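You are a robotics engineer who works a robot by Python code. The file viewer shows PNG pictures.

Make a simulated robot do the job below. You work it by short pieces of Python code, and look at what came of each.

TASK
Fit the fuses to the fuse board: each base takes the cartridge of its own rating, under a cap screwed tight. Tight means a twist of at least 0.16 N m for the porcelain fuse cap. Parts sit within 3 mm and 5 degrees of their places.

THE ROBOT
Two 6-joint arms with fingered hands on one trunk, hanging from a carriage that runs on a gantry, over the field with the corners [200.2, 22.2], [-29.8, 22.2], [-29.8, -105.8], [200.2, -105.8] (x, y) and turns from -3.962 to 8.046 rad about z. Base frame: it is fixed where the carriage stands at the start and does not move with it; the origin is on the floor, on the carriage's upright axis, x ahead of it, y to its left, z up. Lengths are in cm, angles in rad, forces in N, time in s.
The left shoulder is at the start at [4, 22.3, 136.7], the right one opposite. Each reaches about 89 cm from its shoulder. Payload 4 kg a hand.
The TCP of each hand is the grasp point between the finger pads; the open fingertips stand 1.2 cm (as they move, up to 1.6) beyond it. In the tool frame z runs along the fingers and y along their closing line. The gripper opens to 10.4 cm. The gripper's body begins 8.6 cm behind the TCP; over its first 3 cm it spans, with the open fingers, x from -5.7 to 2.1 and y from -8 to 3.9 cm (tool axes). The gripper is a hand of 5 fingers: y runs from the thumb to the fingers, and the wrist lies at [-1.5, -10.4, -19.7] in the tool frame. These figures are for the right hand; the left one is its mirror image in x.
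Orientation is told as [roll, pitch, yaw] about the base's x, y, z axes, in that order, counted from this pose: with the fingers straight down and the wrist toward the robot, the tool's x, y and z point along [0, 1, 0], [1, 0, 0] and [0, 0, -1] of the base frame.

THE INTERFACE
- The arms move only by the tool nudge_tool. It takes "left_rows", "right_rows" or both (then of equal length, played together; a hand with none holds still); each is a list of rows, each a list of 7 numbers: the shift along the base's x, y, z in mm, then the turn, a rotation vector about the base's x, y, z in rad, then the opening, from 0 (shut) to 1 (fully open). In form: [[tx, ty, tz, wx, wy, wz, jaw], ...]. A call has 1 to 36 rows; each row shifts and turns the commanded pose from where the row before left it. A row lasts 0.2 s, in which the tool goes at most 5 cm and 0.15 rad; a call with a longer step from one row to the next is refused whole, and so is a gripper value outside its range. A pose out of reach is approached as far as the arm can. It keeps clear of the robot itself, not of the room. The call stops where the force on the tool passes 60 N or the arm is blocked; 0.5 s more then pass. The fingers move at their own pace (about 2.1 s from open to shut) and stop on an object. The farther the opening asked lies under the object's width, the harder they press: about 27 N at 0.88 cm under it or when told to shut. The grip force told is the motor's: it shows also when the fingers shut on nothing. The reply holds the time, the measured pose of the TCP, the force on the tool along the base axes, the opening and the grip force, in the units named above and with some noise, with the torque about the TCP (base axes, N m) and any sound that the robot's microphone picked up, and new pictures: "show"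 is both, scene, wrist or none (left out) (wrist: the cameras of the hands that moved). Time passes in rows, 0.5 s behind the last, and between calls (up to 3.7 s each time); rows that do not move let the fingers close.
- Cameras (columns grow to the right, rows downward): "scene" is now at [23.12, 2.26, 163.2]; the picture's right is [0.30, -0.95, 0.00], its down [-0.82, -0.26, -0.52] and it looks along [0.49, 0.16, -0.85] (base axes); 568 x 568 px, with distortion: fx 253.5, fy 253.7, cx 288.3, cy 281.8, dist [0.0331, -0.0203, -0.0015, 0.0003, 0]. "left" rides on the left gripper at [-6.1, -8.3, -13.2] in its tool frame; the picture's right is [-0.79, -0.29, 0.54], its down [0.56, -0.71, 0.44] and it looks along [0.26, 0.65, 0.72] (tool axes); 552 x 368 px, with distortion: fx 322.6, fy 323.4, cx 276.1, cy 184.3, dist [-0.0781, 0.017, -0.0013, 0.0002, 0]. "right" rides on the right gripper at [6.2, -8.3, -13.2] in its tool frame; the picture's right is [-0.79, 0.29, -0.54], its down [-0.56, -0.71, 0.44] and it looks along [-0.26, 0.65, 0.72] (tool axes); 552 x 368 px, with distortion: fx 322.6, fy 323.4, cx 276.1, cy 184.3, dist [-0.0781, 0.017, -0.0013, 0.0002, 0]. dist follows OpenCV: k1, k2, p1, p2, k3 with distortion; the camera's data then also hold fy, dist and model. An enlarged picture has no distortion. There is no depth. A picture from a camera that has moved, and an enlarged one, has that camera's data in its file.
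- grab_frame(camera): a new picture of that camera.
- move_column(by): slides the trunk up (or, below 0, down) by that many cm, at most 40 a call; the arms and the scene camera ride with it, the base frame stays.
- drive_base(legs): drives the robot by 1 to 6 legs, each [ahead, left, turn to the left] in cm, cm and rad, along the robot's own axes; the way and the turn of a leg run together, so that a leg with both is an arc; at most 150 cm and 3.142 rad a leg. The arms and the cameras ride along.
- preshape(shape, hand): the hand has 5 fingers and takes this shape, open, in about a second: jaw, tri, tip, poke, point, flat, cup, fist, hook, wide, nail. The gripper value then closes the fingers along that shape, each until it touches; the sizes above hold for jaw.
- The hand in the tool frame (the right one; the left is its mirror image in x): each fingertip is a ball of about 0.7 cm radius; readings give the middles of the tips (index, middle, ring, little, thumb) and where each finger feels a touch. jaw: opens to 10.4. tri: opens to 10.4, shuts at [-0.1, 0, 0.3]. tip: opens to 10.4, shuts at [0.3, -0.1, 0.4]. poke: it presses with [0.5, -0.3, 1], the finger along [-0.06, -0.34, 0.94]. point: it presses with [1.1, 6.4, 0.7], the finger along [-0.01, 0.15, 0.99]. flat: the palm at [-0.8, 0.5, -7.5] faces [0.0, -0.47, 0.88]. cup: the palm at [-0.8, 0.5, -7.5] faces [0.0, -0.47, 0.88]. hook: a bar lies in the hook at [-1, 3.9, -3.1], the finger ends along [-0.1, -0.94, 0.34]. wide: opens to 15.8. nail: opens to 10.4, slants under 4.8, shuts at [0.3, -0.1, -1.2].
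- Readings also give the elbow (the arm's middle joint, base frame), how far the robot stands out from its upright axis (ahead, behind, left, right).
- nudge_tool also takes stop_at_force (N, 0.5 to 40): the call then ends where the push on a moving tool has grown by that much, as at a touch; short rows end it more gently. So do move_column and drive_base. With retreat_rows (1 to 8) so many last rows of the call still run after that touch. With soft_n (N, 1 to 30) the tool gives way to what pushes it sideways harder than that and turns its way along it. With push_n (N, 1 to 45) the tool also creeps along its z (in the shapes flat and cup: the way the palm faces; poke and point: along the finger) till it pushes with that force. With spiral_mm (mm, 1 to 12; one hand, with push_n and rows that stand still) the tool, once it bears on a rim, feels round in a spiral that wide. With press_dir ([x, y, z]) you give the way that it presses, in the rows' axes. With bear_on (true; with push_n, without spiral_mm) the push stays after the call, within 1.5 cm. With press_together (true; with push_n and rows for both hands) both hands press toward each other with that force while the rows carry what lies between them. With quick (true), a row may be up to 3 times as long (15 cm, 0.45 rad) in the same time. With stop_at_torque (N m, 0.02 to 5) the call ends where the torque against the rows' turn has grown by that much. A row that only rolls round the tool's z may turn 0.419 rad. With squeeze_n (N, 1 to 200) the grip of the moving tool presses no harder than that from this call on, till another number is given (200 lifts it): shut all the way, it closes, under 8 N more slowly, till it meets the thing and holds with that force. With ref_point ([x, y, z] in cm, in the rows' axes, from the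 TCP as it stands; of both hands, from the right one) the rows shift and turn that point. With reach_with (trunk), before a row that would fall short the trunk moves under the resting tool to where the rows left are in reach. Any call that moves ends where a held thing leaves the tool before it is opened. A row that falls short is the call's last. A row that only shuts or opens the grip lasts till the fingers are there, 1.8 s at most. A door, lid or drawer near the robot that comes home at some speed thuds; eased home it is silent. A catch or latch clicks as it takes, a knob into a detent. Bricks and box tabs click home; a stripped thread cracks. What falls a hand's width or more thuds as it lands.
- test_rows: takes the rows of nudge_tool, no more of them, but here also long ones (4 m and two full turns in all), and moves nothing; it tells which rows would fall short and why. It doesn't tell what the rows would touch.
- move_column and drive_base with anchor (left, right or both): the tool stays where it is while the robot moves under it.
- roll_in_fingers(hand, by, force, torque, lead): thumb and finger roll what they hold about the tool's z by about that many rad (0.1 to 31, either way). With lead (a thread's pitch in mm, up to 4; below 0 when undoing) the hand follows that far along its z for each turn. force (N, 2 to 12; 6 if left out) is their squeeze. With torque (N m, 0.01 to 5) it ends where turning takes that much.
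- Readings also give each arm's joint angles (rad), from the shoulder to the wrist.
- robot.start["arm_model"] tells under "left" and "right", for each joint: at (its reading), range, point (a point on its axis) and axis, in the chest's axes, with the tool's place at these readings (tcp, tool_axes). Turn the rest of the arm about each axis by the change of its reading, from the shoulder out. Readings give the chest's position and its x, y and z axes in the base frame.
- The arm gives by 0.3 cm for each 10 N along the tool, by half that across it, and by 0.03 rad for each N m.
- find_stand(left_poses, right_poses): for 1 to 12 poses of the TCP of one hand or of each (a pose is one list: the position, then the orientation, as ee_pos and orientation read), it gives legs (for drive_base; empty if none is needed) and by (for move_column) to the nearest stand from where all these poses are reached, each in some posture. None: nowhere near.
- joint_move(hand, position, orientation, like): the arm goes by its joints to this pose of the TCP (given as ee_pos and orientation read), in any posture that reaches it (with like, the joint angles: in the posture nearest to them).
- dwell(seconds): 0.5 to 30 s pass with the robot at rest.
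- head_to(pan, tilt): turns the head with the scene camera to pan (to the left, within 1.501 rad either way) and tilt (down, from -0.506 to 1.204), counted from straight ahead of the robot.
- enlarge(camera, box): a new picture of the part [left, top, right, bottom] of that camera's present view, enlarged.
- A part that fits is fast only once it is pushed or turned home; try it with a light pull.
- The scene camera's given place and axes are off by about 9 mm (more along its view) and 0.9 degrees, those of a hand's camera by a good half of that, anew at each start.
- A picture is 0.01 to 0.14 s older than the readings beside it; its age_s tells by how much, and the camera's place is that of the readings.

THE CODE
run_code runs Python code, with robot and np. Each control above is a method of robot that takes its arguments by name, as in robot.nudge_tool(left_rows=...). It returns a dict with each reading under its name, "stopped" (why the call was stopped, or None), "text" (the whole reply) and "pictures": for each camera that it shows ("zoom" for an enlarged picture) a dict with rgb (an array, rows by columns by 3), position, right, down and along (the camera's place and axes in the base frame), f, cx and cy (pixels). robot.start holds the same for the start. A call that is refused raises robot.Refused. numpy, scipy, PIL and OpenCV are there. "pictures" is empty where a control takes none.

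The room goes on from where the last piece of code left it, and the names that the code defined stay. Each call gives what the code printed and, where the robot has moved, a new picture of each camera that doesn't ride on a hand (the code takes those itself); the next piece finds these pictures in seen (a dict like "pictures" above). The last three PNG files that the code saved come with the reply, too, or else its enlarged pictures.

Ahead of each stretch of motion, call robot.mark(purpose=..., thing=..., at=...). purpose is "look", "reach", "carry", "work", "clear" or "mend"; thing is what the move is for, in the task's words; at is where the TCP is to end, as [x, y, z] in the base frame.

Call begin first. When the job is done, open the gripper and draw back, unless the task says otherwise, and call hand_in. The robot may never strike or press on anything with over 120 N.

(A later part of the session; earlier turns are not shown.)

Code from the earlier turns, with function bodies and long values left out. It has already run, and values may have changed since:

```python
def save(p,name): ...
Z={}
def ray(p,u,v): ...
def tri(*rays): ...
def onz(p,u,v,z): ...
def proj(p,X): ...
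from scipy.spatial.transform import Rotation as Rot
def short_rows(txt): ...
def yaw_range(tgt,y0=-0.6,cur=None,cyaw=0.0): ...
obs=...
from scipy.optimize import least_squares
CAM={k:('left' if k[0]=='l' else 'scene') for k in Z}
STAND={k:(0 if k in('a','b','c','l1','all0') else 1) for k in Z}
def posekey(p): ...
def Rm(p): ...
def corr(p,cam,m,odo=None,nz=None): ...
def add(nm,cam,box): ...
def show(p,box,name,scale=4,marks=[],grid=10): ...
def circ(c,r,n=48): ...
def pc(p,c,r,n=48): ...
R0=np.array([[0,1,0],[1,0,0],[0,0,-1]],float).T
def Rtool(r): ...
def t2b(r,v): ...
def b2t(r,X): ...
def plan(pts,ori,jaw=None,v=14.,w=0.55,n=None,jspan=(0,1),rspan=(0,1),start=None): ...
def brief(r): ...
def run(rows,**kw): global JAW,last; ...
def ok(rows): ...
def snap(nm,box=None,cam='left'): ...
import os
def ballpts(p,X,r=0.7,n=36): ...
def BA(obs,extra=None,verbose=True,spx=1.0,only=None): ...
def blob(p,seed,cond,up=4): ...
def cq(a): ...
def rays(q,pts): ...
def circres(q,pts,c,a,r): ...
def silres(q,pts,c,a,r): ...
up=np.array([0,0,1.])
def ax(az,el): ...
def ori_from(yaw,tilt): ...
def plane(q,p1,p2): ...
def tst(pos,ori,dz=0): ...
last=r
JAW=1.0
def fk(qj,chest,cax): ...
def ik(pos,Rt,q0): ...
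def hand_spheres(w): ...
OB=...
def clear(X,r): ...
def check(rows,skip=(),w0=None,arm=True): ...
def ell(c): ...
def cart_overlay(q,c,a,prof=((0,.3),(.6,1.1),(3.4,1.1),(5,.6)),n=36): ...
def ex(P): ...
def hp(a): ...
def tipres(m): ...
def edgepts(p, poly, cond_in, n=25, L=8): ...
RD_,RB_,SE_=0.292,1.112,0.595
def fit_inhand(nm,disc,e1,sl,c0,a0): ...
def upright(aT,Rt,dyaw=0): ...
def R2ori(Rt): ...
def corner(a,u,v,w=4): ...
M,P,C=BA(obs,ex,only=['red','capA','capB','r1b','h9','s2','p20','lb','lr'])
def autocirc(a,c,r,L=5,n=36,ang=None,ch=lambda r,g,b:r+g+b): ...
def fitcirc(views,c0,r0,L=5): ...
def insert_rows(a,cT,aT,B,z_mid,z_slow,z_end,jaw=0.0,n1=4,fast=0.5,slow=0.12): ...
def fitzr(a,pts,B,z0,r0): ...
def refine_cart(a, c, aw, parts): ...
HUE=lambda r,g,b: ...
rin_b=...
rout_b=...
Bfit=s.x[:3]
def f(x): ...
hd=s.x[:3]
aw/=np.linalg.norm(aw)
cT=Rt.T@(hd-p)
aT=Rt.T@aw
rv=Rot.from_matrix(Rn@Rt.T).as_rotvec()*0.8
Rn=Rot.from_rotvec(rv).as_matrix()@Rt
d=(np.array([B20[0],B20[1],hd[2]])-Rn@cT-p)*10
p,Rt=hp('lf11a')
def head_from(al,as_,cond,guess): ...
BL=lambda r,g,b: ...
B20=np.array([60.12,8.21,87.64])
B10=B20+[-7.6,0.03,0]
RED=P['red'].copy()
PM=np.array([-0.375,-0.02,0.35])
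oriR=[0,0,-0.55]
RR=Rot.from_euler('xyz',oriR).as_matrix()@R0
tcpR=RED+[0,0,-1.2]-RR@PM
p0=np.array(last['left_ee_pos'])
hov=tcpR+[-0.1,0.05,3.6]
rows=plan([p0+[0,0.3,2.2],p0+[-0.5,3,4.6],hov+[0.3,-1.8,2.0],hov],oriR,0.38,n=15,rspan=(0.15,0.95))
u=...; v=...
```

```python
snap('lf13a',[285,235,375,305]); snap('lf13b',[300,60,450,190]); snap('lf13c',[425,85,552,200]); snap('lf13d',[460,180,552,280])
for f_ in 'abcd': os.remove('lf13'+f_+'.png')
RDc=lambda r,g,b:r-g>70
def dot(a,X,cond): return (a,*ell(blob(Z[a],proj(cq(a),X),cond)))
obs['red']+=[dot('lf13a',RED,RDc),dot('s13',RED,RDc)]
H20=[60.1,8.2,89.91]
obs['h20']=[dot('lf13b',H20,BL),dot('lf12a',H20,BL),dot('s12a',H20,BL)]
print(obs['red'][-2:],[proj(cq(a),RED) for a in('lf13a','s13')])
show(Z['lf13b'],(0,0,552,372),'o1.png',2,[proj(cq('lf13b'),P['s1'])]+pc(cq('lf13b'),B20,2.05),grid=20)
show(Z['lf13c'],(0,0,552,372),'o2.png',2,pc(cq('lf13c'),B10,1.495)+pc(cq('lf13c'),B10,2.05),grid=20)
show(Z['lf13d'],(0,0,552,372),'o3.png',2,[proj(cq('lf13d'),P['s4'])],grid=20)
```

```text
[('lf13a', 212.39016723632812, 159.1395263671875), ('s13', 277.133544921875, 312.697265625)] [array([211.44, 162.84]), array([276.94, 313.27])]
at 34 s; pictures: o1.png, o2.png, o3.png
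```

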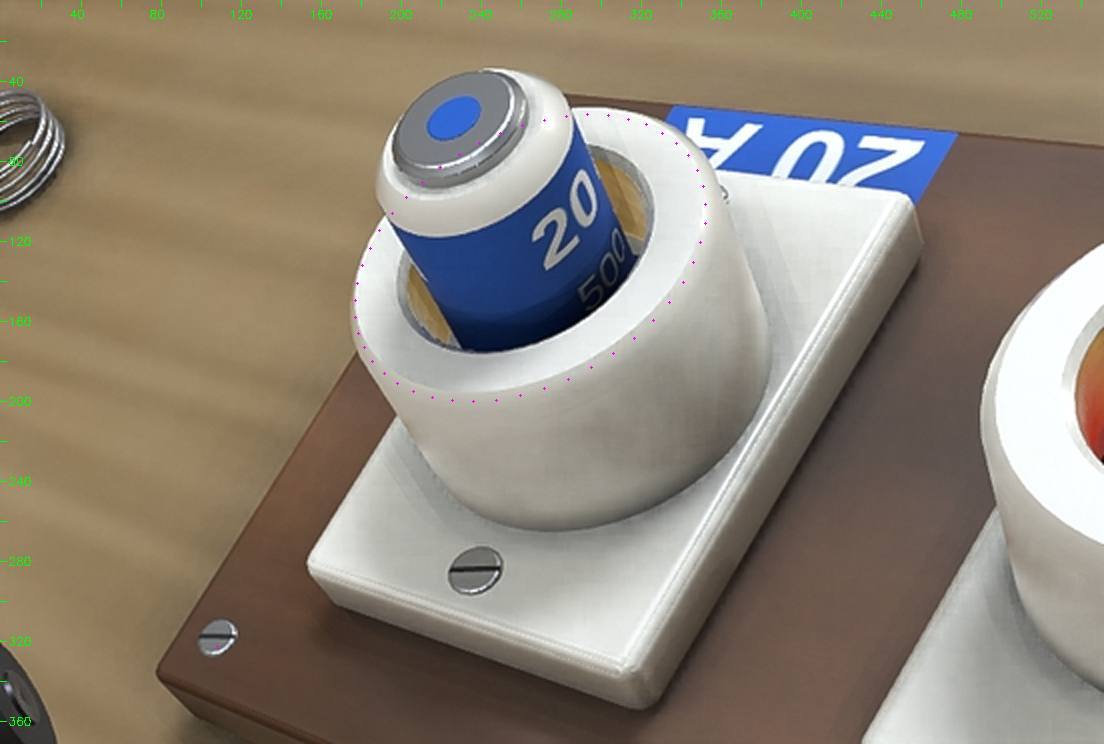

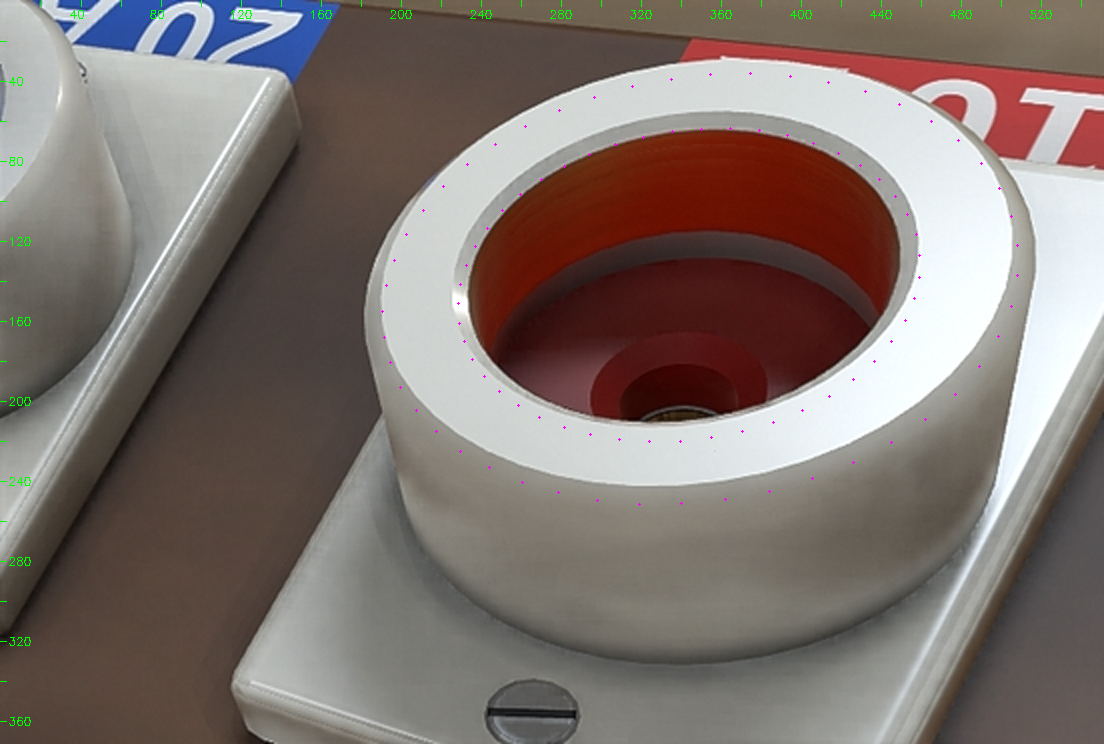

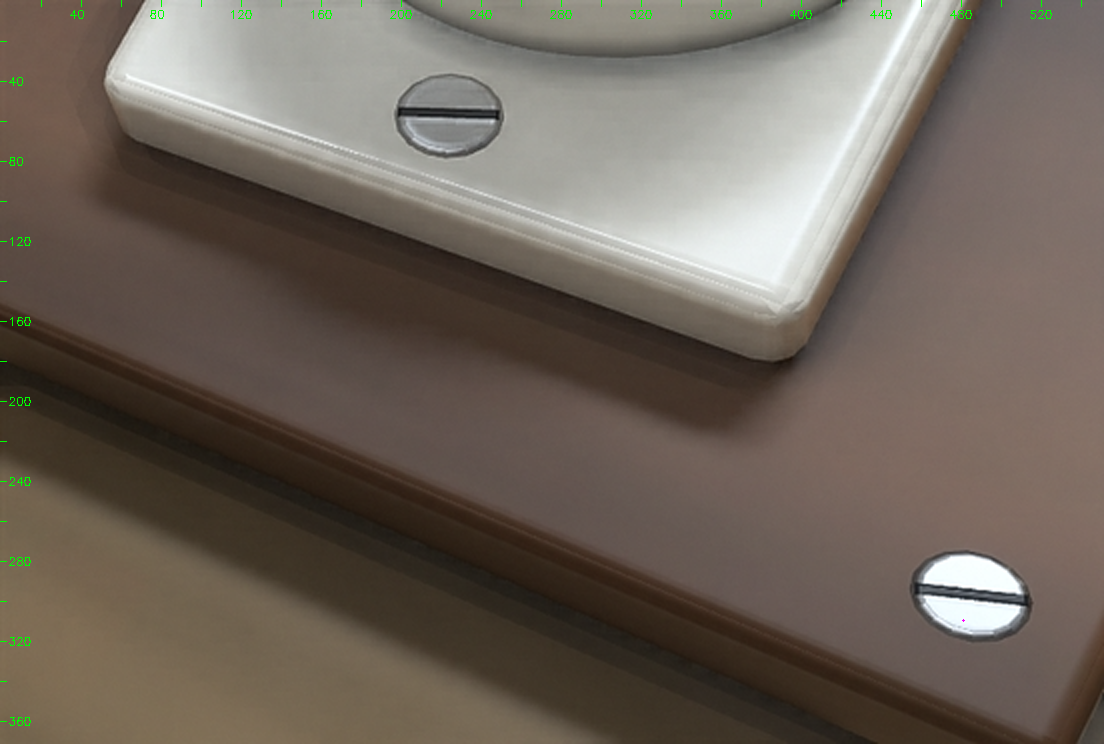

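```python
obs['s1']+=[('lf13b',108.5,317.5),('s10a',232.5,164)]
obs['s4']+=[('lf13d',485,296.5)]
obs['lb']+=[('lf13b',478.5,65.5),('lf13c',169,2)]
obs['lr']+=[('lf13c',346,18.5)]
M,P,C=BA(obs,ex,only=['red','capA','capB','r1b','h20','s1','s2','s4','lb','lr'])
rin_c=[(225.5,150),(236,112),(270,81),(320,60),(365,55),(420,69),(452,98),(459,125),(445,163),(410,192),(360,209),(320,211),(270,200),(238,178)]
rout_c=[(191,150),(201,112),(250,66),(320,36),(380,30),(450,48),(495,88),(505,125),(490,172),(440,216),(380,237),(325,242),(250,227),(205,194)]
def f(x):
    c=x[:3]
    return np.r_[circres(C['lf13c'],rin_c,c,up,x[3]),circres(C['lf13c'],rout_c,c,up,x[4]),circres(cq('s10b'),rin_b,c,up,x[3]),circres(cq('s10b'),rout_b,c,up,x[4])]
s=least_squares(f,[*B10,1.5,2.0]); print('B10',s.x.round(3).tolist(),np.abs(s.fun).max()); B10=s.x[:3].copy()
RED=P['red'].copy(); p,Rt=hp('lf13a'); dl=p-last['left_ee_pos']; print('dl',dl)
tcpR=RED+[0,0,-1.15]-RR@PM; tg=tcpR-dl; print(tcpR,tg)
rows=plan([tg+[0,0,2.0],tg],oriR,0.36,n=6)
check(rows)
```

```text
chi2 98.2 dof 135
scene [0.91 0.08 0.04] [ 0.82  6.15 -2.98] left [-0.56 -0.12  0.31] [  5.73  -1.8  -12.41] sd [0.05 0.04 0.05] odo [ 0.04 -0.03] -0.6083736847463862
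tips [ 0.01  0.01 -0.04 -0.07 -0.02  0.02  0.    0.01 -0.05 -0.02 -0.01 -0.04
  0.11  0.09  0.02 -0.04 -0.01  0.04  0.06  0.07  0.07]
red [57.53 18.94 87.19] sd [0.04 0.04 0.07] res [0.3, 0.9, 0.2, 0.2, 0.2, 0.0]
capA [45.07  8.61 86.51] sd [0.07 0.08 0.19] res [0.0, 0.0]
capB [44.   28.34 86.39] sd [0.07 0.1  0.18] res [0.4, 0.4]
s1 [63.99 12.73 83.72] sd [0.05 0.05 0.07] res [0.5, 0.2, 0.3, 0.1]
s2 [63.97  3.6  83.72] sd [0.05 0.06 0.07] res [0.2, 0.8, 0.3, 0.4]
s4 [48.66 12.75 83.73] sd [0.05 0.05 0.07] res [1.2, 0.4, 0.5]
r1b [65.81 25.97 82.19] sd [0.05 0.04 0.07] res [0.9, 0.3]
lb [58.09  2.9  83.78] sd [0.05 0.06 0.08] res [0.5, 1.2, 1.7, 1.6, 0.6, 0.5]
lr [54.52  2.86 83.73] sd [0.05 0.07 0.08] res [0.0, 0.5, 0.6, 0.1]
h20 [60.09  8.22 89.92] sd [0.05 0.06 0.07] res [0.3, 0.1, 0.1]
B10 [52.532, 8.204, 87.716, 1.499, 2.035] 0.05897625192799927
dl [ 0.25 -0.13  0.12]
[57.74 19.24 86.39] [57.49 19.37 86.26]
clearances (cm,row,sphere) {'red': (0.57, 5, 0), 'green': (2.43, 5, 13), 'rack': (1.26, 5, 3), 'table': (2.96, 5, 0)} forearm 10.7 q [ 0.07  0.76  0.    1.77  1.04 -1.19 -0.44]
at 34 s; pictures: none, as the robot has not moved
```

```python
rows=plan([tg+[0,0,2.0],tg],oriR,JAW,n=6)
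run(rows)
snap('lf14a',[245,195,355,305]); snap('s14',[u-14,v-14,u+18,v+18],'scene')
p,Rt=hp('lf14a'); print('mid',p+Rt@PM,'red',RED, 'seen',head_from('lf14a','s14',RDc,RED))
```

```text
t 36.0 stop None pos [57.53, 19.27, 86.47] ori [0.008, 0.0, -0.555] F [0.1, -0.7, -0.4] T [0.0, 0.01, 0.02] w 3.97 g 0.0
    left_fingertips: [[-0.82, 2.49, 0.47], [0.99, -0.34, -4.72], [2.58, -0.71, -5.61], [4.14, -1.01, -6.23], [-0.05, -2.71, 0.26]]
    left joints allow a turn about the tool's z of: [1.222, -2.618]
mid [57.48 18.98 86.04] red [57.53 18.94 87.19] seen (array([57.52, 18.98, 87.08]), [0.05, 0.05])
at 36 s; pictures: scene, lf14a.png, s14.png
```

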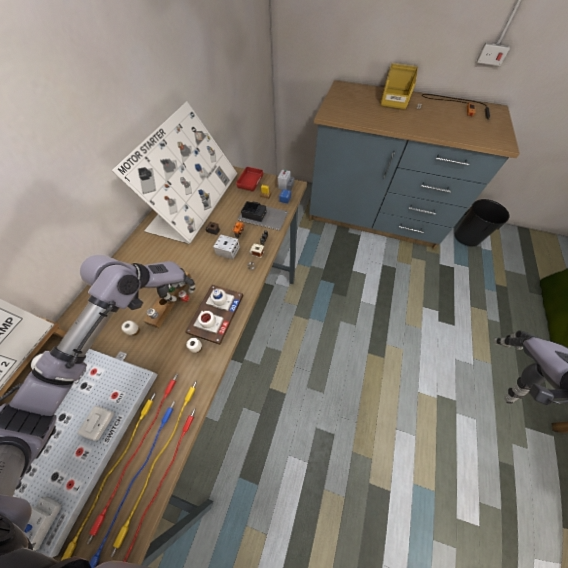

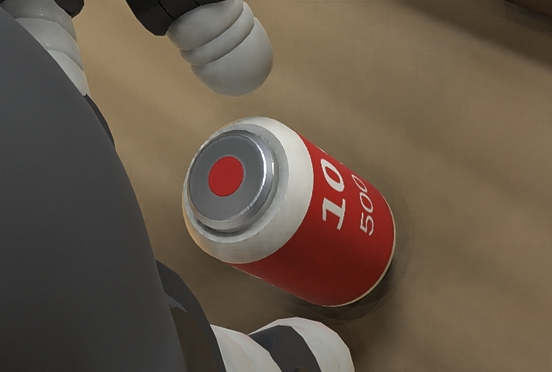

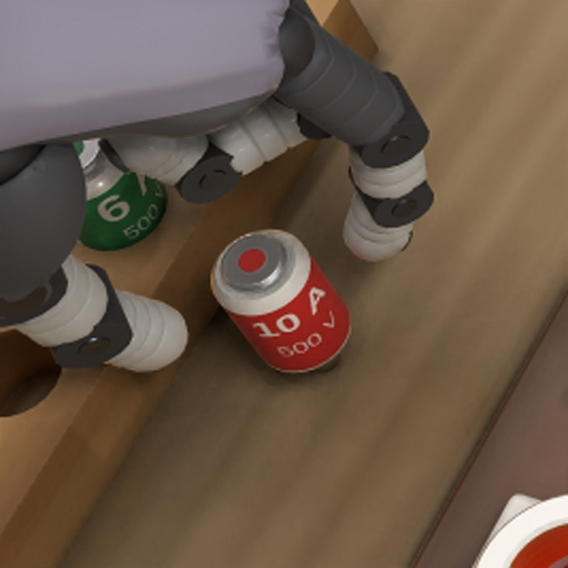

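```python
run([[0,0,0,0,0,0,0.0],[0,0,0,0,0,0,0.0]],squeeze_n=15)
snap('lf15a',[245,195,355,305]); snap('s15',[u-14,v-14,u+18,v+18],'scene')
print('seen',head_from('lf15a','s15',RDc,RED))
```

```text
t 38.1 stop None pos [57.54, 19.28, 86.46] ori [0.01, 0.0, -0.555] F [-0.4, 0.5, -0.2] T [0.03, -0.01, -0.02] w 1.94 g 15.2
    left_mean force: [0.18, -0.14, 0.11]
    left_fingertips: [[-0.73, 1.36, 0.28], [1.02, -0.46, -5.52], [2.72, -0.62, -6.29], [4.25, -1.02, -6.68], [0.2, -1.58, 0.17]]
    left_touch: [[-0.57, 0.89, 0.25], -, -, -, [0.01, -1.11, 0.18]]
    left joints allow a turn about the tool's z of: [1.222, -2.618]
seen (array([57.5 , 19.09, 87.16]), [0.04, 0.04])
at 38 s; pictures: scene, lf15a.png, s15.png
```

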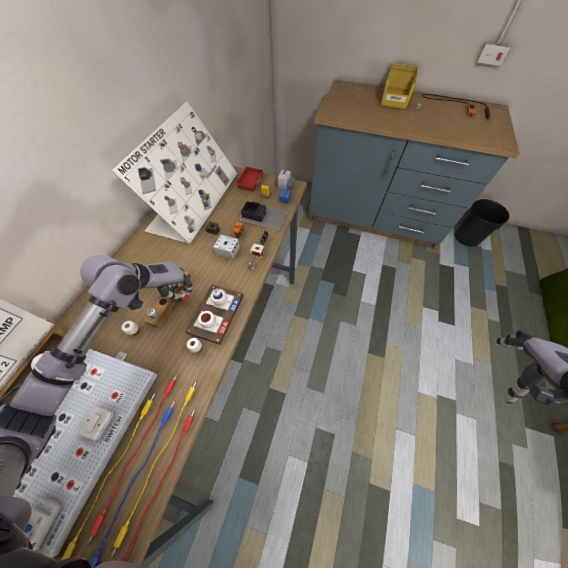

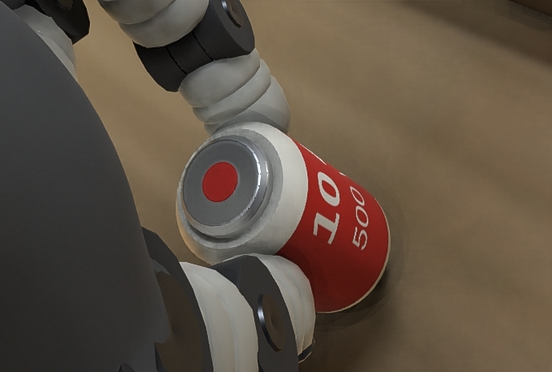

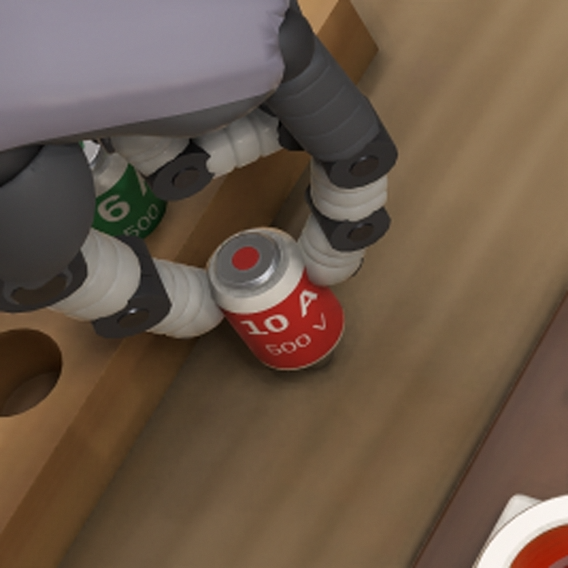

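```python
p,Rt=hp('lf15a'); hd=head_from('lf15a','s15',RDc,RED)[0]; cT=Rt.T@(hd-p); print(cT)
p0=np.array(last['left_ee_pos']); tg=p0+(B10+[0,0,6.1]-hd); print(tg)
rows=plan([p0+[0,0,3],p0+[-0.8,-1.8,6.3],tg+[1.3,2.8,0.7],tg],None,0.0,n=12)
check(rows,w0=2.2)
pp=p0.copy()
for row in rows:
    pp=pp+np.array(row[:3])/10; print(pp+hd-p0-[0,0,5],end=' ')
robot.mark(purpose='carry',thing='10 A cartridge',at=[float(tg[0]),float(tg[1]),89.2])
if ok(rows):
    run(rows)
    S=robot.grab_frame(camera='scene')['pictures']['scene']; u,v=proj(corr(S,'scene',M['scene']),B10+[0,0,2.5]); 
    snap('lf16a',[245,205,400,345]); snap('s16a',[u-18,v-18,u+18,v+18],'scene'); os.remove('lf16a.png'); os.remove('s16a.png')
    show(Z['lf16a'],(0,0,552,372),'o1.png',2,pc(cq('lf16a'),B10,1.5),grid=20)
    show(Z['s16a'],(110,60,480,500),'o2.png',2.25,pc(cq('s16a'),B10,1.5),grid=20)
```

```text
[-0.28 -0.07 -0.78]
[52.57  8.4  93.11]
clearances (cm,row,sphere) {'red': (-0.49, 0, 0), 'green': (2.74, 0, 3), 'rack': (2.38, 0, 3)} forearm 10.9 q [-0.03  0.66  0.    2.24  0.83 -1.42 -0.11]
[57.5  19.09 82.86] [57.5  19.09 83.94] [57.5  19.09 85.29] [57.26 18.55 86.99] [56.76 17.44 88.38] [56.16 16.09 88.88] [55.36 14.34 89.24] [54.54 12.54 89.45] [53.82 10.98 89.52] [53.24  9.73 89.34] [52.8   8.78 89.03] [52.53  8.2  88.82] t 41.0 stop None pos [52.57, 8.42, 92.83] ori [0.01, -0.002, -0.555] F [-0.9, 0.7, -0.2] T [-0.01, 0.01, 0.04] w 1.9 g 15.4
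    left_fingertips: [[-0.73, 1.36, 0.28], [0.95, -0.31, -5.77], [2.75, -0.37, -6.6], [4.31, -0.72, -7.09], [-0.02, -1.67, 0.19]]
    left_touch: [[-0.69, 0.89, 0.23], -, -, -, [-0.06, -1.23, 0.2]]
    left joints allow a turn about the tool's z of: [1.047, -1.745]
at 41 s; pictures: scene, o1.png, o2.png
```

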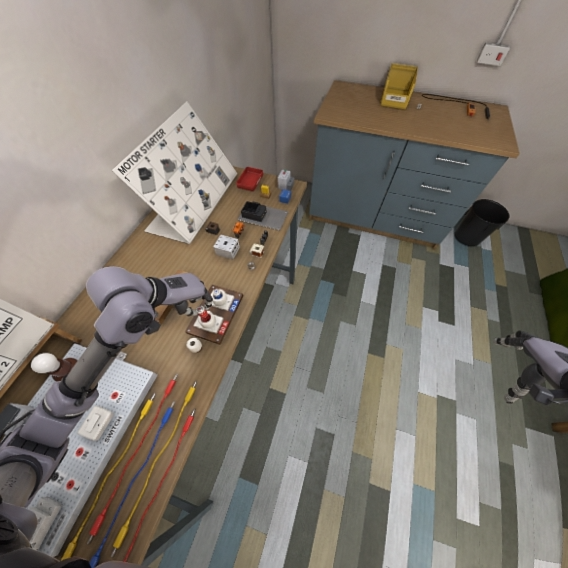

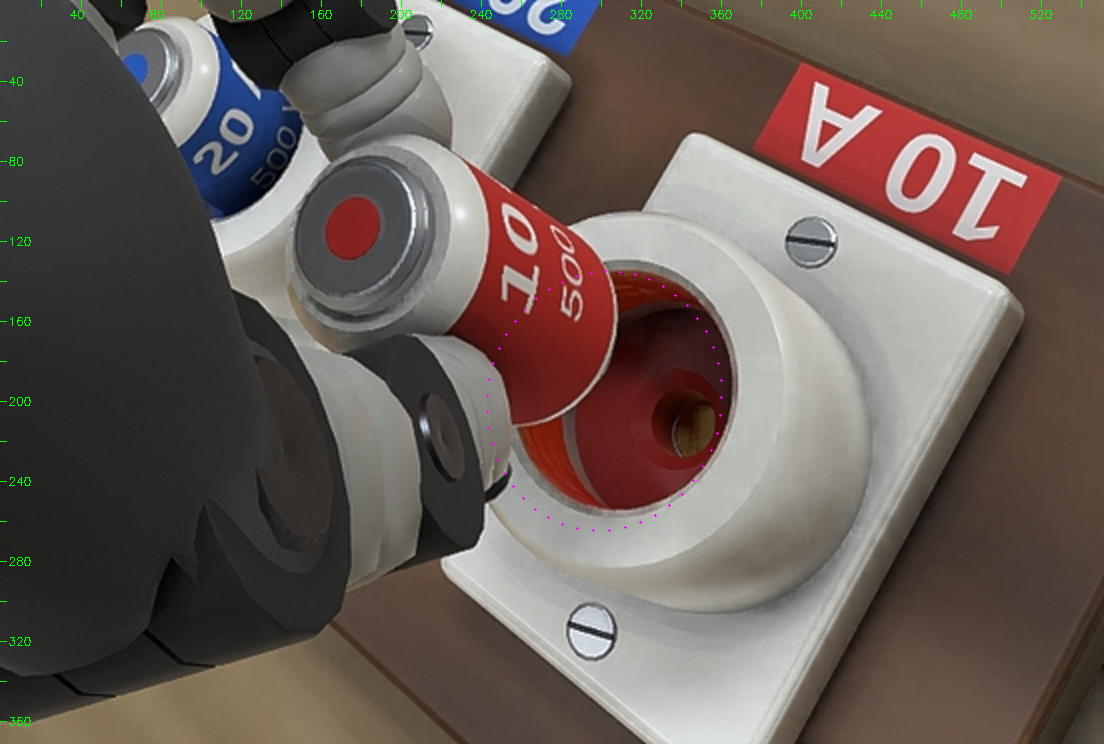

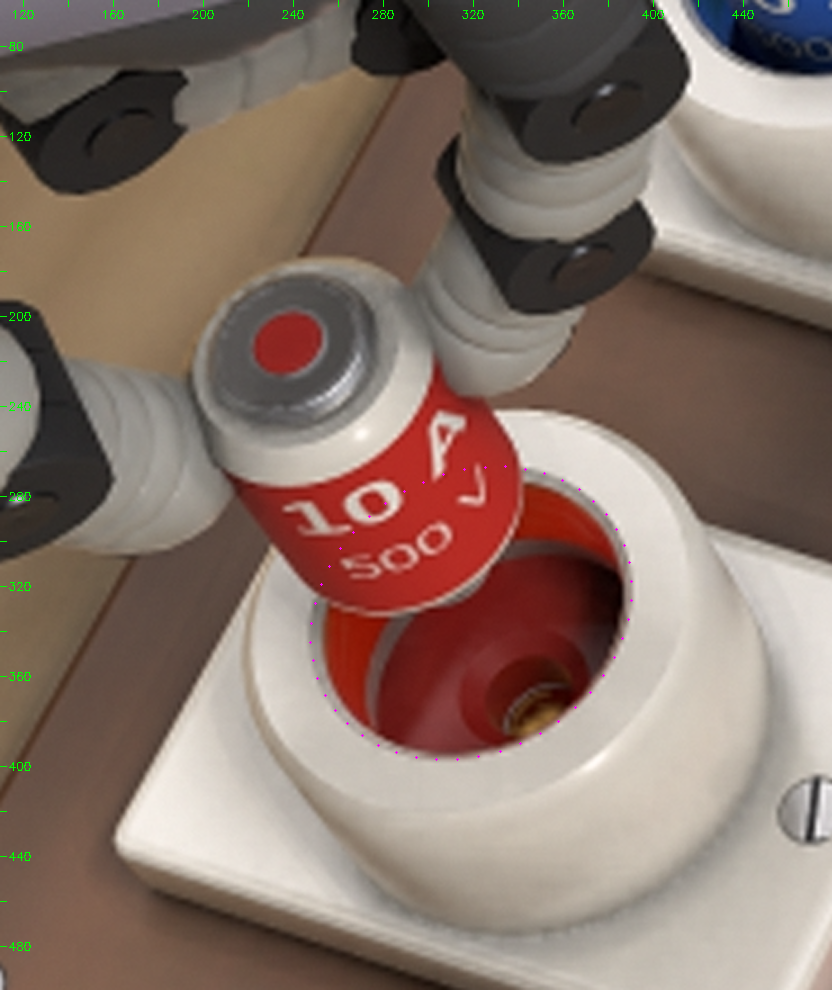

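```python
snap('lf17a',[245,205,400,345]); snap('s17a',[u-18,v-18,u+18,v+18],'scene'); os.remove('lf17a.png'); os.remove('s17a.png')
print(hp('lf16a')[0],hp('lf17a')[0],Z['s16a']['position'],Z['s17a']['position'],last['chest position'])
show(Z['lf17a'],(0,0,552,372),'o1.png',2,pc(cq('lf17a'),B10,1.5),grid=20)
show(Z['s17a'],(110,60,480,500),'o2.png',2.25,pc(cq('s17a'),B10,1.5),grid=20)
```

```text
[52.76  8.2  92.92] [52.76  8.2  92.92] [ 32.12 -21.37 154.36] [ 32.12 -21.37 154.36] [9.1, -23.78, 127.85]
at 41 s; pictures: o1.png, o2.png
```

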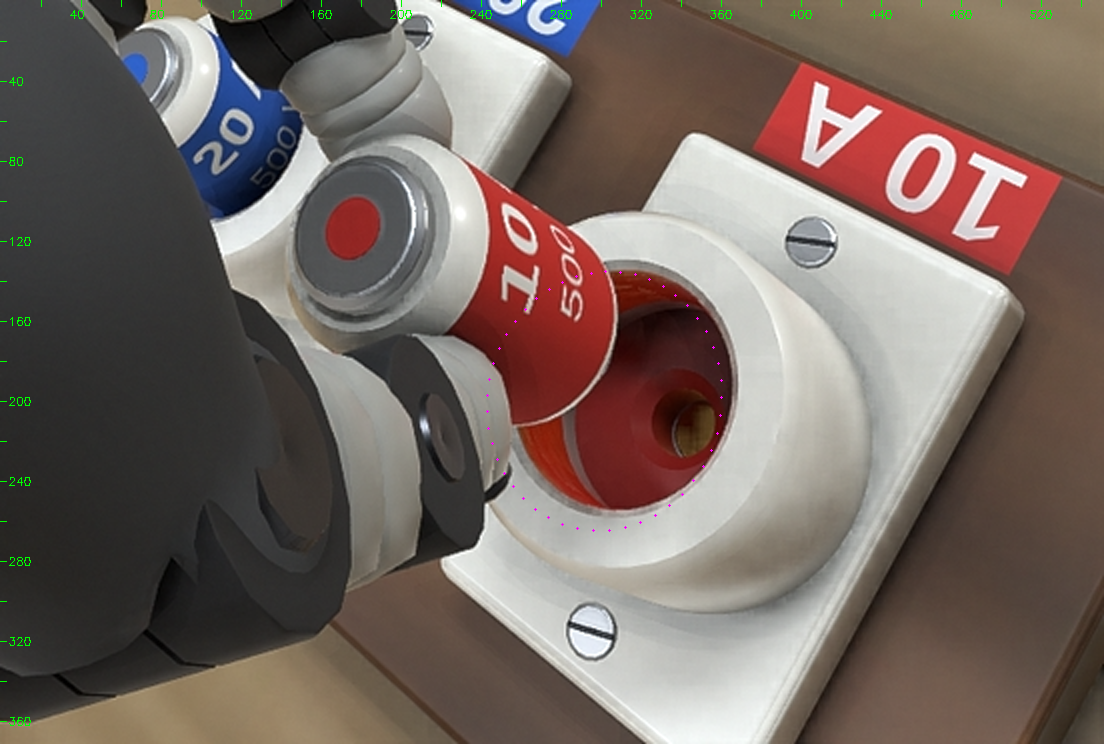

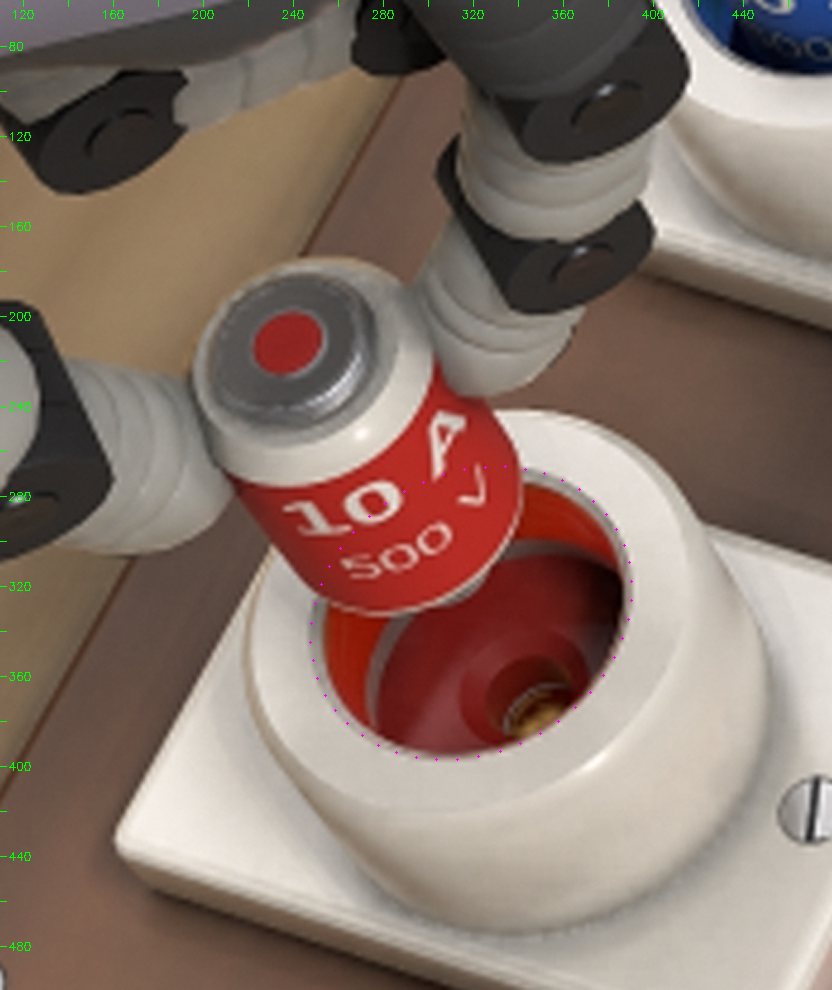

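```python
obs['lr']+=[('lf17a',400,31.5)]
obs['p10']+=[('lf17a',405,120.3),('s17a',472,419)]
obs['q10']=[('lf17a',295.5,315),('lf13d',224,57),('lf13c',265.5,356.5),('b',169,271)]
obs['q20']=[('lf13b',237,284),('b',222,120)]
dL=blob(Z['lf17a'],(176,113),RDc); dS=blob(Z['s17a'],(238,212),RDc)
obs['h17']=[('lf17a',*ell(dL)),('s17a',*ell(dS))]
obs['c10']=[('lf17a',346,214.5)]
obs.pop('c10')
src=open('/dev/null').read()
def BA(obs,extra=None,verbose=True,spx=1.0,only=None,sp=0.1,sr=0.002):
    names=list(obs); views=sorted({a for v in obs.values() for a,_,_ in v})
    pk={a:posekey(Z[a]) for a in views}; pks=sorted(set(pk.values())); pi={a:pks.index(pk[a]) for a in views}
    pcam={pi[a]:CAM[a] for a in views}
    X0=[tri(*[ray(cq(a),u,w) for a,u,w in obs[k]])[0] if k not in P else P[k] for k in names]
    n=len(names); m=len(pks)
    x0=np.r_[M['scene'],M['left'],np.zeros(3),np.zeros(6*m),np.ravel(X0)]
    def unpack(x):
        return {'scene':x[:6],'left':x[6:12]},x[12:15],x[15:15+6*m].reshape(m,6),dict(zip(names,x[15+6*m:].reshape(n,3)))
    def cams(x):
        M,odo,nz,P=unpack(x)
        return {a:corr(Z[a],CAM[a],M[CAM[a]],odo if STAND[a]==0 else None,nz[pi[a]]) for a in views}
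    def f(x):
        M,odo,nz,P=unpack(x); C=cams(x); res=[]
        for k in names:
            for a,u,w in obs[k]: res+=list((proj(C[a],P[k])-[u,w])/spx)
        res+=list(M['scene']/[.45,.45,.8,.009,.009,.009])+list(M['left']/[.3,.3,.55,.006,.006,.006])+list(odo/[.1,.1,.002])
        for i in range(m): res+=list(nz[i]/([sp]*3+[sr]*3 if pcam[i]=='left' else [.03]*3+[.0005]*3))
        res+=list(tipres(M['left'])/0.08)
        if extra: res+=list(extra(P))
        return np.array(res)
    s=least_squares(f,x0,x_scale='jac',max_nfev=8)
    M2,odo,nz,P2=unpack(s.x); cov=np.linalg.inv(s.jac.T@s.jac); sd=np.sqrt(np.diag(cov)); C=cams(s.x)
    if verbose:
        print('chi2',round(2*s.cost,1),'dof',len(s.fun)-len(s.x))
        print('scene',M2['scene'][:3],M2['scene'][3:]*1000,'left',M2['left'][:3],M2['left'][3:]*1000,'sd',sd[6:9])
        for i in range(m):
            if pcam[i]=='left': print([a for a in views if pi[a]==i][0],nz[i][:3],nz[i][3:]*1000)
        for i,k in enumerate(names):
            if only is None or k in only: print(k,P2[k],'sd',sd[15+6*m+3*i:18+6*m+3*i],'res',[round(float(np.linalg.norm(proj(C[a],P2[k])-[u,w])),1) for a,u,w in obs[k]])
    return M2,P2,C
M,P,C=BA(obs,ex,only=['red','capA','capB','r1b','h20','h17','p10','q10','p20','q20','lr','s1'])
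ql=C['lf17a']; qs=C['s17a']
rin_l=[(303,130),(330,132),(353,147),(366,172),(368,203),(358,232),(337,251),(305,258),(278,249),(260,230)]
rin_s17=[(345,270),(375,283),(389,305),(390,335),(375,365),(345,387),(310,396),(275,390),(253,368),(248,340)]
def f(x):
    c=x[:3]
    return np.r_[circres(ql,rin_l,c,up,x[3]),circres(qs,rin_s17,c,up,x[3]),circres(C['lf13c'],rin_c,c,up,x[3])]
s=least_squares(f,[*B10,1.5]); print('B10',s.x.round(3).tolist(),np.abs(s.fun).max(),(P['p10']+P['q10'])/2); B10=s.x[:3].copy()
e1l=[(236,84),(243,105),(242,130),(235,152),(225,166)]; e2l=[(302,134),(307,158),(303,181),(290,199),(272,209)]; sl_l=[(245,87),(265,103),(283,119)]
e1s=[(304,222),(298,245),(282,263),(255,274),(230,275),(216,271)]; e2s=[(341,275),(338,293),(325,313),(302,327),(280,331),(260,327)]; sl_s=[(222,287),(232,302),(243,316),(330,242),(336,253)]
def f(x):
    c=x[:3]; a=np.array([x[3],x[4],-1]); a/=np.linalg.norm(a)
    return np.r_[circres(ql,dL[::12],c,a,RD_)/0.02,circres(ql,e1l,c+a*SE_,a,RB_)/0.02,circres(ql,e2l,c+a*3.52,a,RB_)/0.02,silres(ql,sl_l,c,a,RB_)/0.02,
      circres(qs,dS[::20],c,a,RD_)/0.02,silres(qs,sl_s,c,a,RB_)/0.02,circres(qs,e1s,c+a*SE_,a,RB_)/0.02,circres(qs,e2s,c+a*3.52,a,RB_)/0.02]
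s=least_squares(f,[*P['h17'],0,0]); print(s.x.round(3).tolist(),2*s.cost,len(s.fun))
hd=s.x[:3]; aw=np.array([s.x[3],s.x[4],-1]); aw/=np.linalg.norm(aw); print('head-B',hd-B10,'tip-B',hd+5*aw-B10)
```

```text
chi2 92.2 dof 148
scene [ 0.98  0.21 -0.07] [ 1.62  6.02 -1.96] left [-0.56 -0.14  0.3 ] [  4.74  -2.3  -10.13] sd [0.06 0.05 0.1 ]
lf17a [-0.01  0.13  0.07] [0.85 0.05 0.17]
lf13a [-0.04  0.01 -0.04] [ 0.52  0.23 -0.4 ]
lf1 [0.   0.01 0.  ] [ 0.08 -0.09  0.12]
l2 [ 0.09 -0.02  0.08] [-0.64 -1.29  0.27]
l1 [ 0.01 -0.02 -0.05] [-0.43 -0.06 -0.08]
lf12a [-0.01  0.01 -0.01] [ 0.08  0.06 -0.01]
lf9a [-0.07 -0.08 -0.02] [-0.96 -0.42 -0.19]
lf6a [-0.01  0.04 -0.04] [ 0.73  0.68 -0.07]
lf4a [ 0.02 -0.04  0.02] [-1.01 -0.22  1.73]
red [57.51 18.93 87.15] sd [0.07 0.05 0.11] res [0.2, 1.0, 0.1, 0.2, 0.3, 0.0]
capA [45.02  8.59 86.48] sd [0.09 0.09 0.2 ] res [0.0, 0.0]
capB [43.97 28.35 86.38] sd [0.09 0.11 0.2 ] res [0.4, 0.4]
s1 [63.98 12.72 83.67] sd [0.08 0.06 0.11] res [0.4, 0.1, 0.3, 0.1]
p20 [60.05  5.26 84.93] sd [0.1  0.09 0.19] res [0.4, 0.7, 0.5]
p10 [52.48  5.28 84.92] sd [0.09 0.08 0.14] res [0.9, 0.2, 0.4, 0.1]
r1b [65.82 25.98 82.16] sd [0.09 0.06 0.11] res [0.9, 0.2]
lr [54.49  2.84 83.67] sd [0.08 0.08 0.11] res [0.1, 0.6, 0.5, 0.2, 0.6]
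h20 [60.09  8.18 89.85] sd [0.08 0.07 0.1 ] res [0.0, 0.0, 0.0]
q10 [52.51 11.06 84.88] sd [0.07 0.07 0.12] res [0.4, 0.3, 0.4, 0.8]
q20 [60.1  11.04 84.88] sd [0.1  0.07 0.14] res [0.1, 0.2]
h17 [52.39  8.07 93.84] sd [0.09 0.07 0.13] res [0.2, 0.2]
B10 [52.497, 8.164, 87.644, 1.505] 0.04848443291975113 [52.5   8.17 84.9 ]
[52.402, 8.062, 93.82, 0.026, 0.012] 73.07921221533377 73
head-B [-0.1  -0.1   6.18] tip-B [ 0.03 -0.04  1.18]
at 41 s; pictures: none, as the robot has not moved
```

```python
def insert_rel(a,hd,aw,B,z_mid,z_slow,z_end,jaw=0.0,fast=0.5,slow=0.12):
    p,Rt=hp(a); cT=Rt.T@(hd-p); aT=Rt.T@aw
    return insert_rows(a,cT,aT,B,z_mid,z_slow,z_end,jaw,fast=fast,slow=slow)
rows=insert_rel('lf17a',hd,aw,B10,92.6,90.8,89.4)
z0=last['left_ee_pos'][2]
if ok(rows):
    run(rows,stop_at_force=3)
    print('descent',z0-last['left_ee_pos'][2])
    snap('lf18a',[245,195,375,315]); snap('s18a',[u-18,v-14,u+18,v+22],'scene')
    p,Rt=hp('lf18a'); p1,R1=hp('lf17a'); g=p+Rt@R1.T@(hd-p1); print('head by hand',g)
    print(head_from('lf18a','s18a',RDc,g))
```

```text
shift mm [  0.72   0.91 -12.31] rot [-0.012, 0.026, -0.0]
t 45.2 stop stopped in row 18 (left hand): the force on the tool changed by as much as was asked; the commanded pose now lies on the row's line, as far along as the tool got pos [52.85, 8.51, 88.92] ori [-0.014, 0.02, -0.555] F [0.8, 0.4, 1.1] T [0.0, 0.0, 0.01] w 1.9 g 15.2
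    left_fingertips: [[-0.73, 1.36, 0.28], [0.95, -0.31, -5.77], [2.75, -0.37, -6.6], [4.31, -0.72, -7.09], [-0.02, -1.67, 0.19]]
    left_touch: [[-0.53, 0.82, 0.23], -, -, -, [-0.08, -1.21, 0.15]]
    left joints allow a turn about the tool's z of: [1.047, -2.269]
    stopped in row 18 (left hand): the force on the tool changed by as much as was asked; the commanded pose now lies on the row's line, as far along as the tool got
descent 3.9099999999999966
head by hand [52.77  8.14 89.96]
(array([52.44,  7.99, 90.39]), [0.01, 0.01])
at 45 s; pictures: scene, lf18a.png, s18a.png
```

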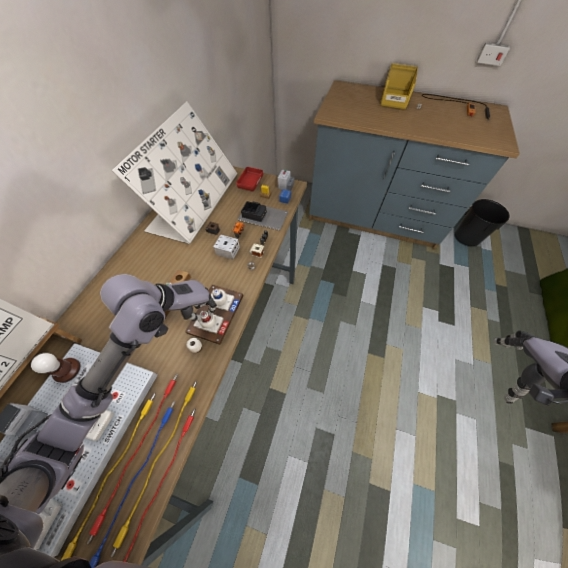

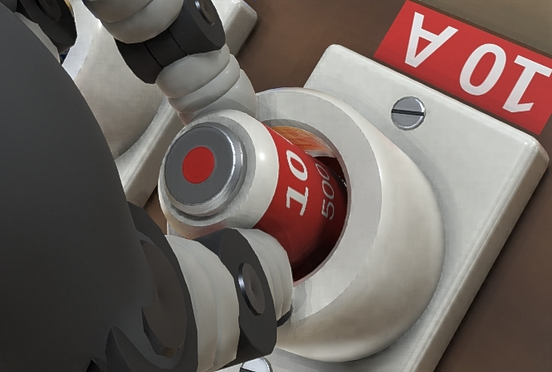

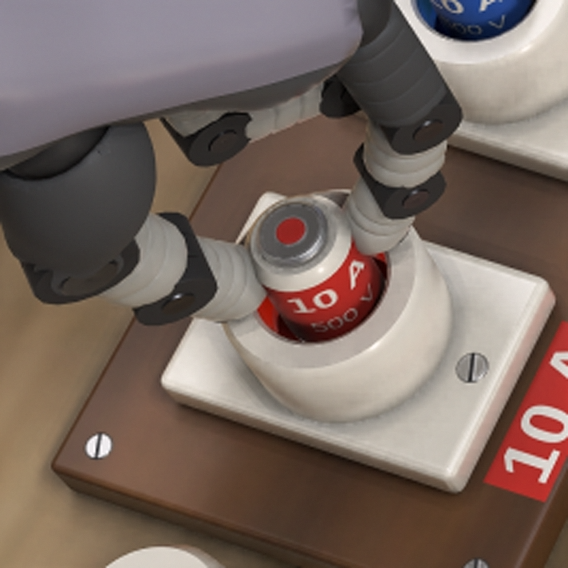

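```python
robot.mark(purpose='clear',thing='10 A cartridge',at=[52.8,8.5,92.5])
run([[0,0,0,0,0,0,0.42]])
snap('lf19a',[245,195,375,315]); snap('s19a',[u-18,v-14,u+18,v+22],'scene'); snap('lf19')
def fixcam(a,pts):
    # shift the camera so that known marks fall on their pixels
    q=cq(a)
    def f(x):
        q2=dict(q); q2['position']=q['position']+x
        return np.r_[np.concatenate([proj(q2,P[k] if isinstance(k,str) else k)-uv for k,uv in pts]),x/0.15]
    s=least_squares(f,np.zeros(3)); q=dict(q); q['position']=q['position']+s.x; print(a,'cam shift',s.x,'res',np.abs(s.fun[:-3]).max().round(1)); return q
print(proj(cq('lf19a'),P['p10']),proj(cq('s19a'),P['p10']),proj(cq('s19a'),P['s4']))
```

```text
t 46.8 stop None pos [52.76, 8.57, 88.99] ori [-0.014, 0.02, -0.555] F [0.9, -0.2, -0.2] T [0.01, 0.0, -0.02] w 4.48 g 0.1
    left_mean force: [-0.1, 0.11, 0.35]
    left_fingertips: [[-0.78, 2.8, 0.45], [1.02, -0.41, -4.77], [2.65, -0.7, -5.53], [4.15, -0.9, -6.17], [0.01, -2.99, 0.34]]
    left joints allow a turn about the tool's z of: [1.047, -2.269]
[402.9  120.55] [471.77 366.96] [ 99.2 446.1]
at 47 s; pictures: scene, lf19a.png, s19a.png, lf19.png
```

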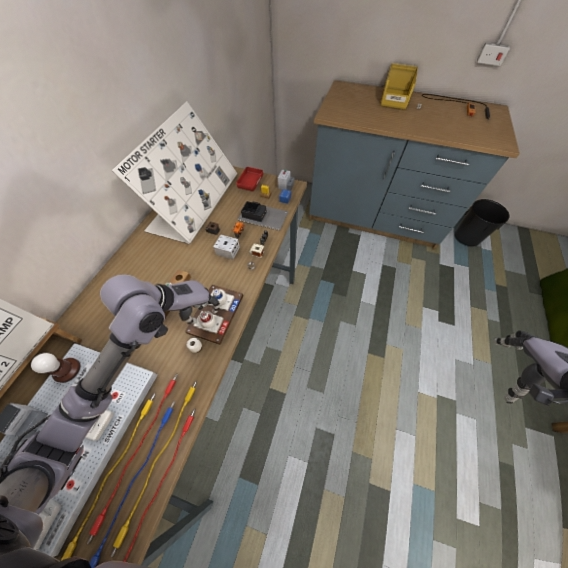

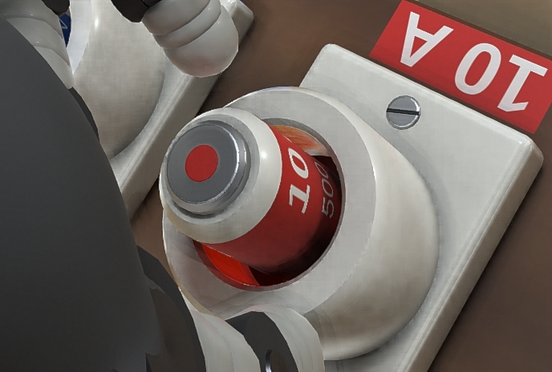

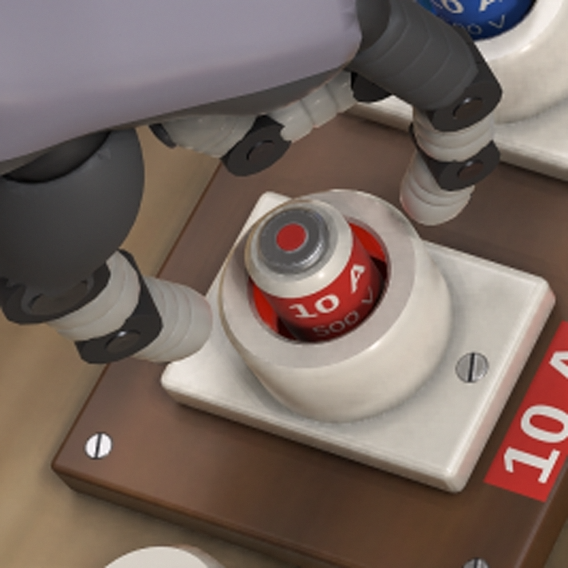

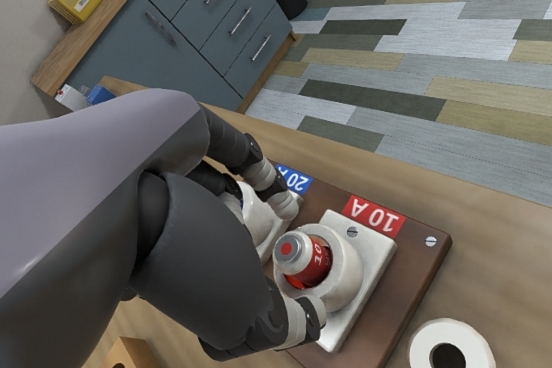

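```python
snap('lf19b',[385,290,505,368]); snap('lf19c',[335,150,460,260]); os.remove('lf19b.png'); os.remove('lf19c.png')
print(proj(cq('lf19c'),P['s3']),proj(cq('lf19c'),P['lr']),proj(cq('lf19c'),P['p10']))
S=robot.grab_frame(camera='scene')['pictures']['scene']; ua,va=proj(corr(S,'scene',M['scene']),P['capA']+[0,0,-1.5]); 
snap('s19b',[ua-14,va-14,ua+14,va+14],'scene'); os.remove('s19b.png')
show(Z['lf19c'],(0,0,552,372),'o1.png',2,grid=20)
show(Z['lf19b'],(0,0,552,372),'o2.png',2,grid=20)
show(Z['s19b'],(130,130,440,440),'o3.png',3,grid=10)
```

```text
[388.03 319.39] [117.94 157.24] [118.6  281.46]
at 47 s; pictures: o1.png, o2.png, o3.png
```

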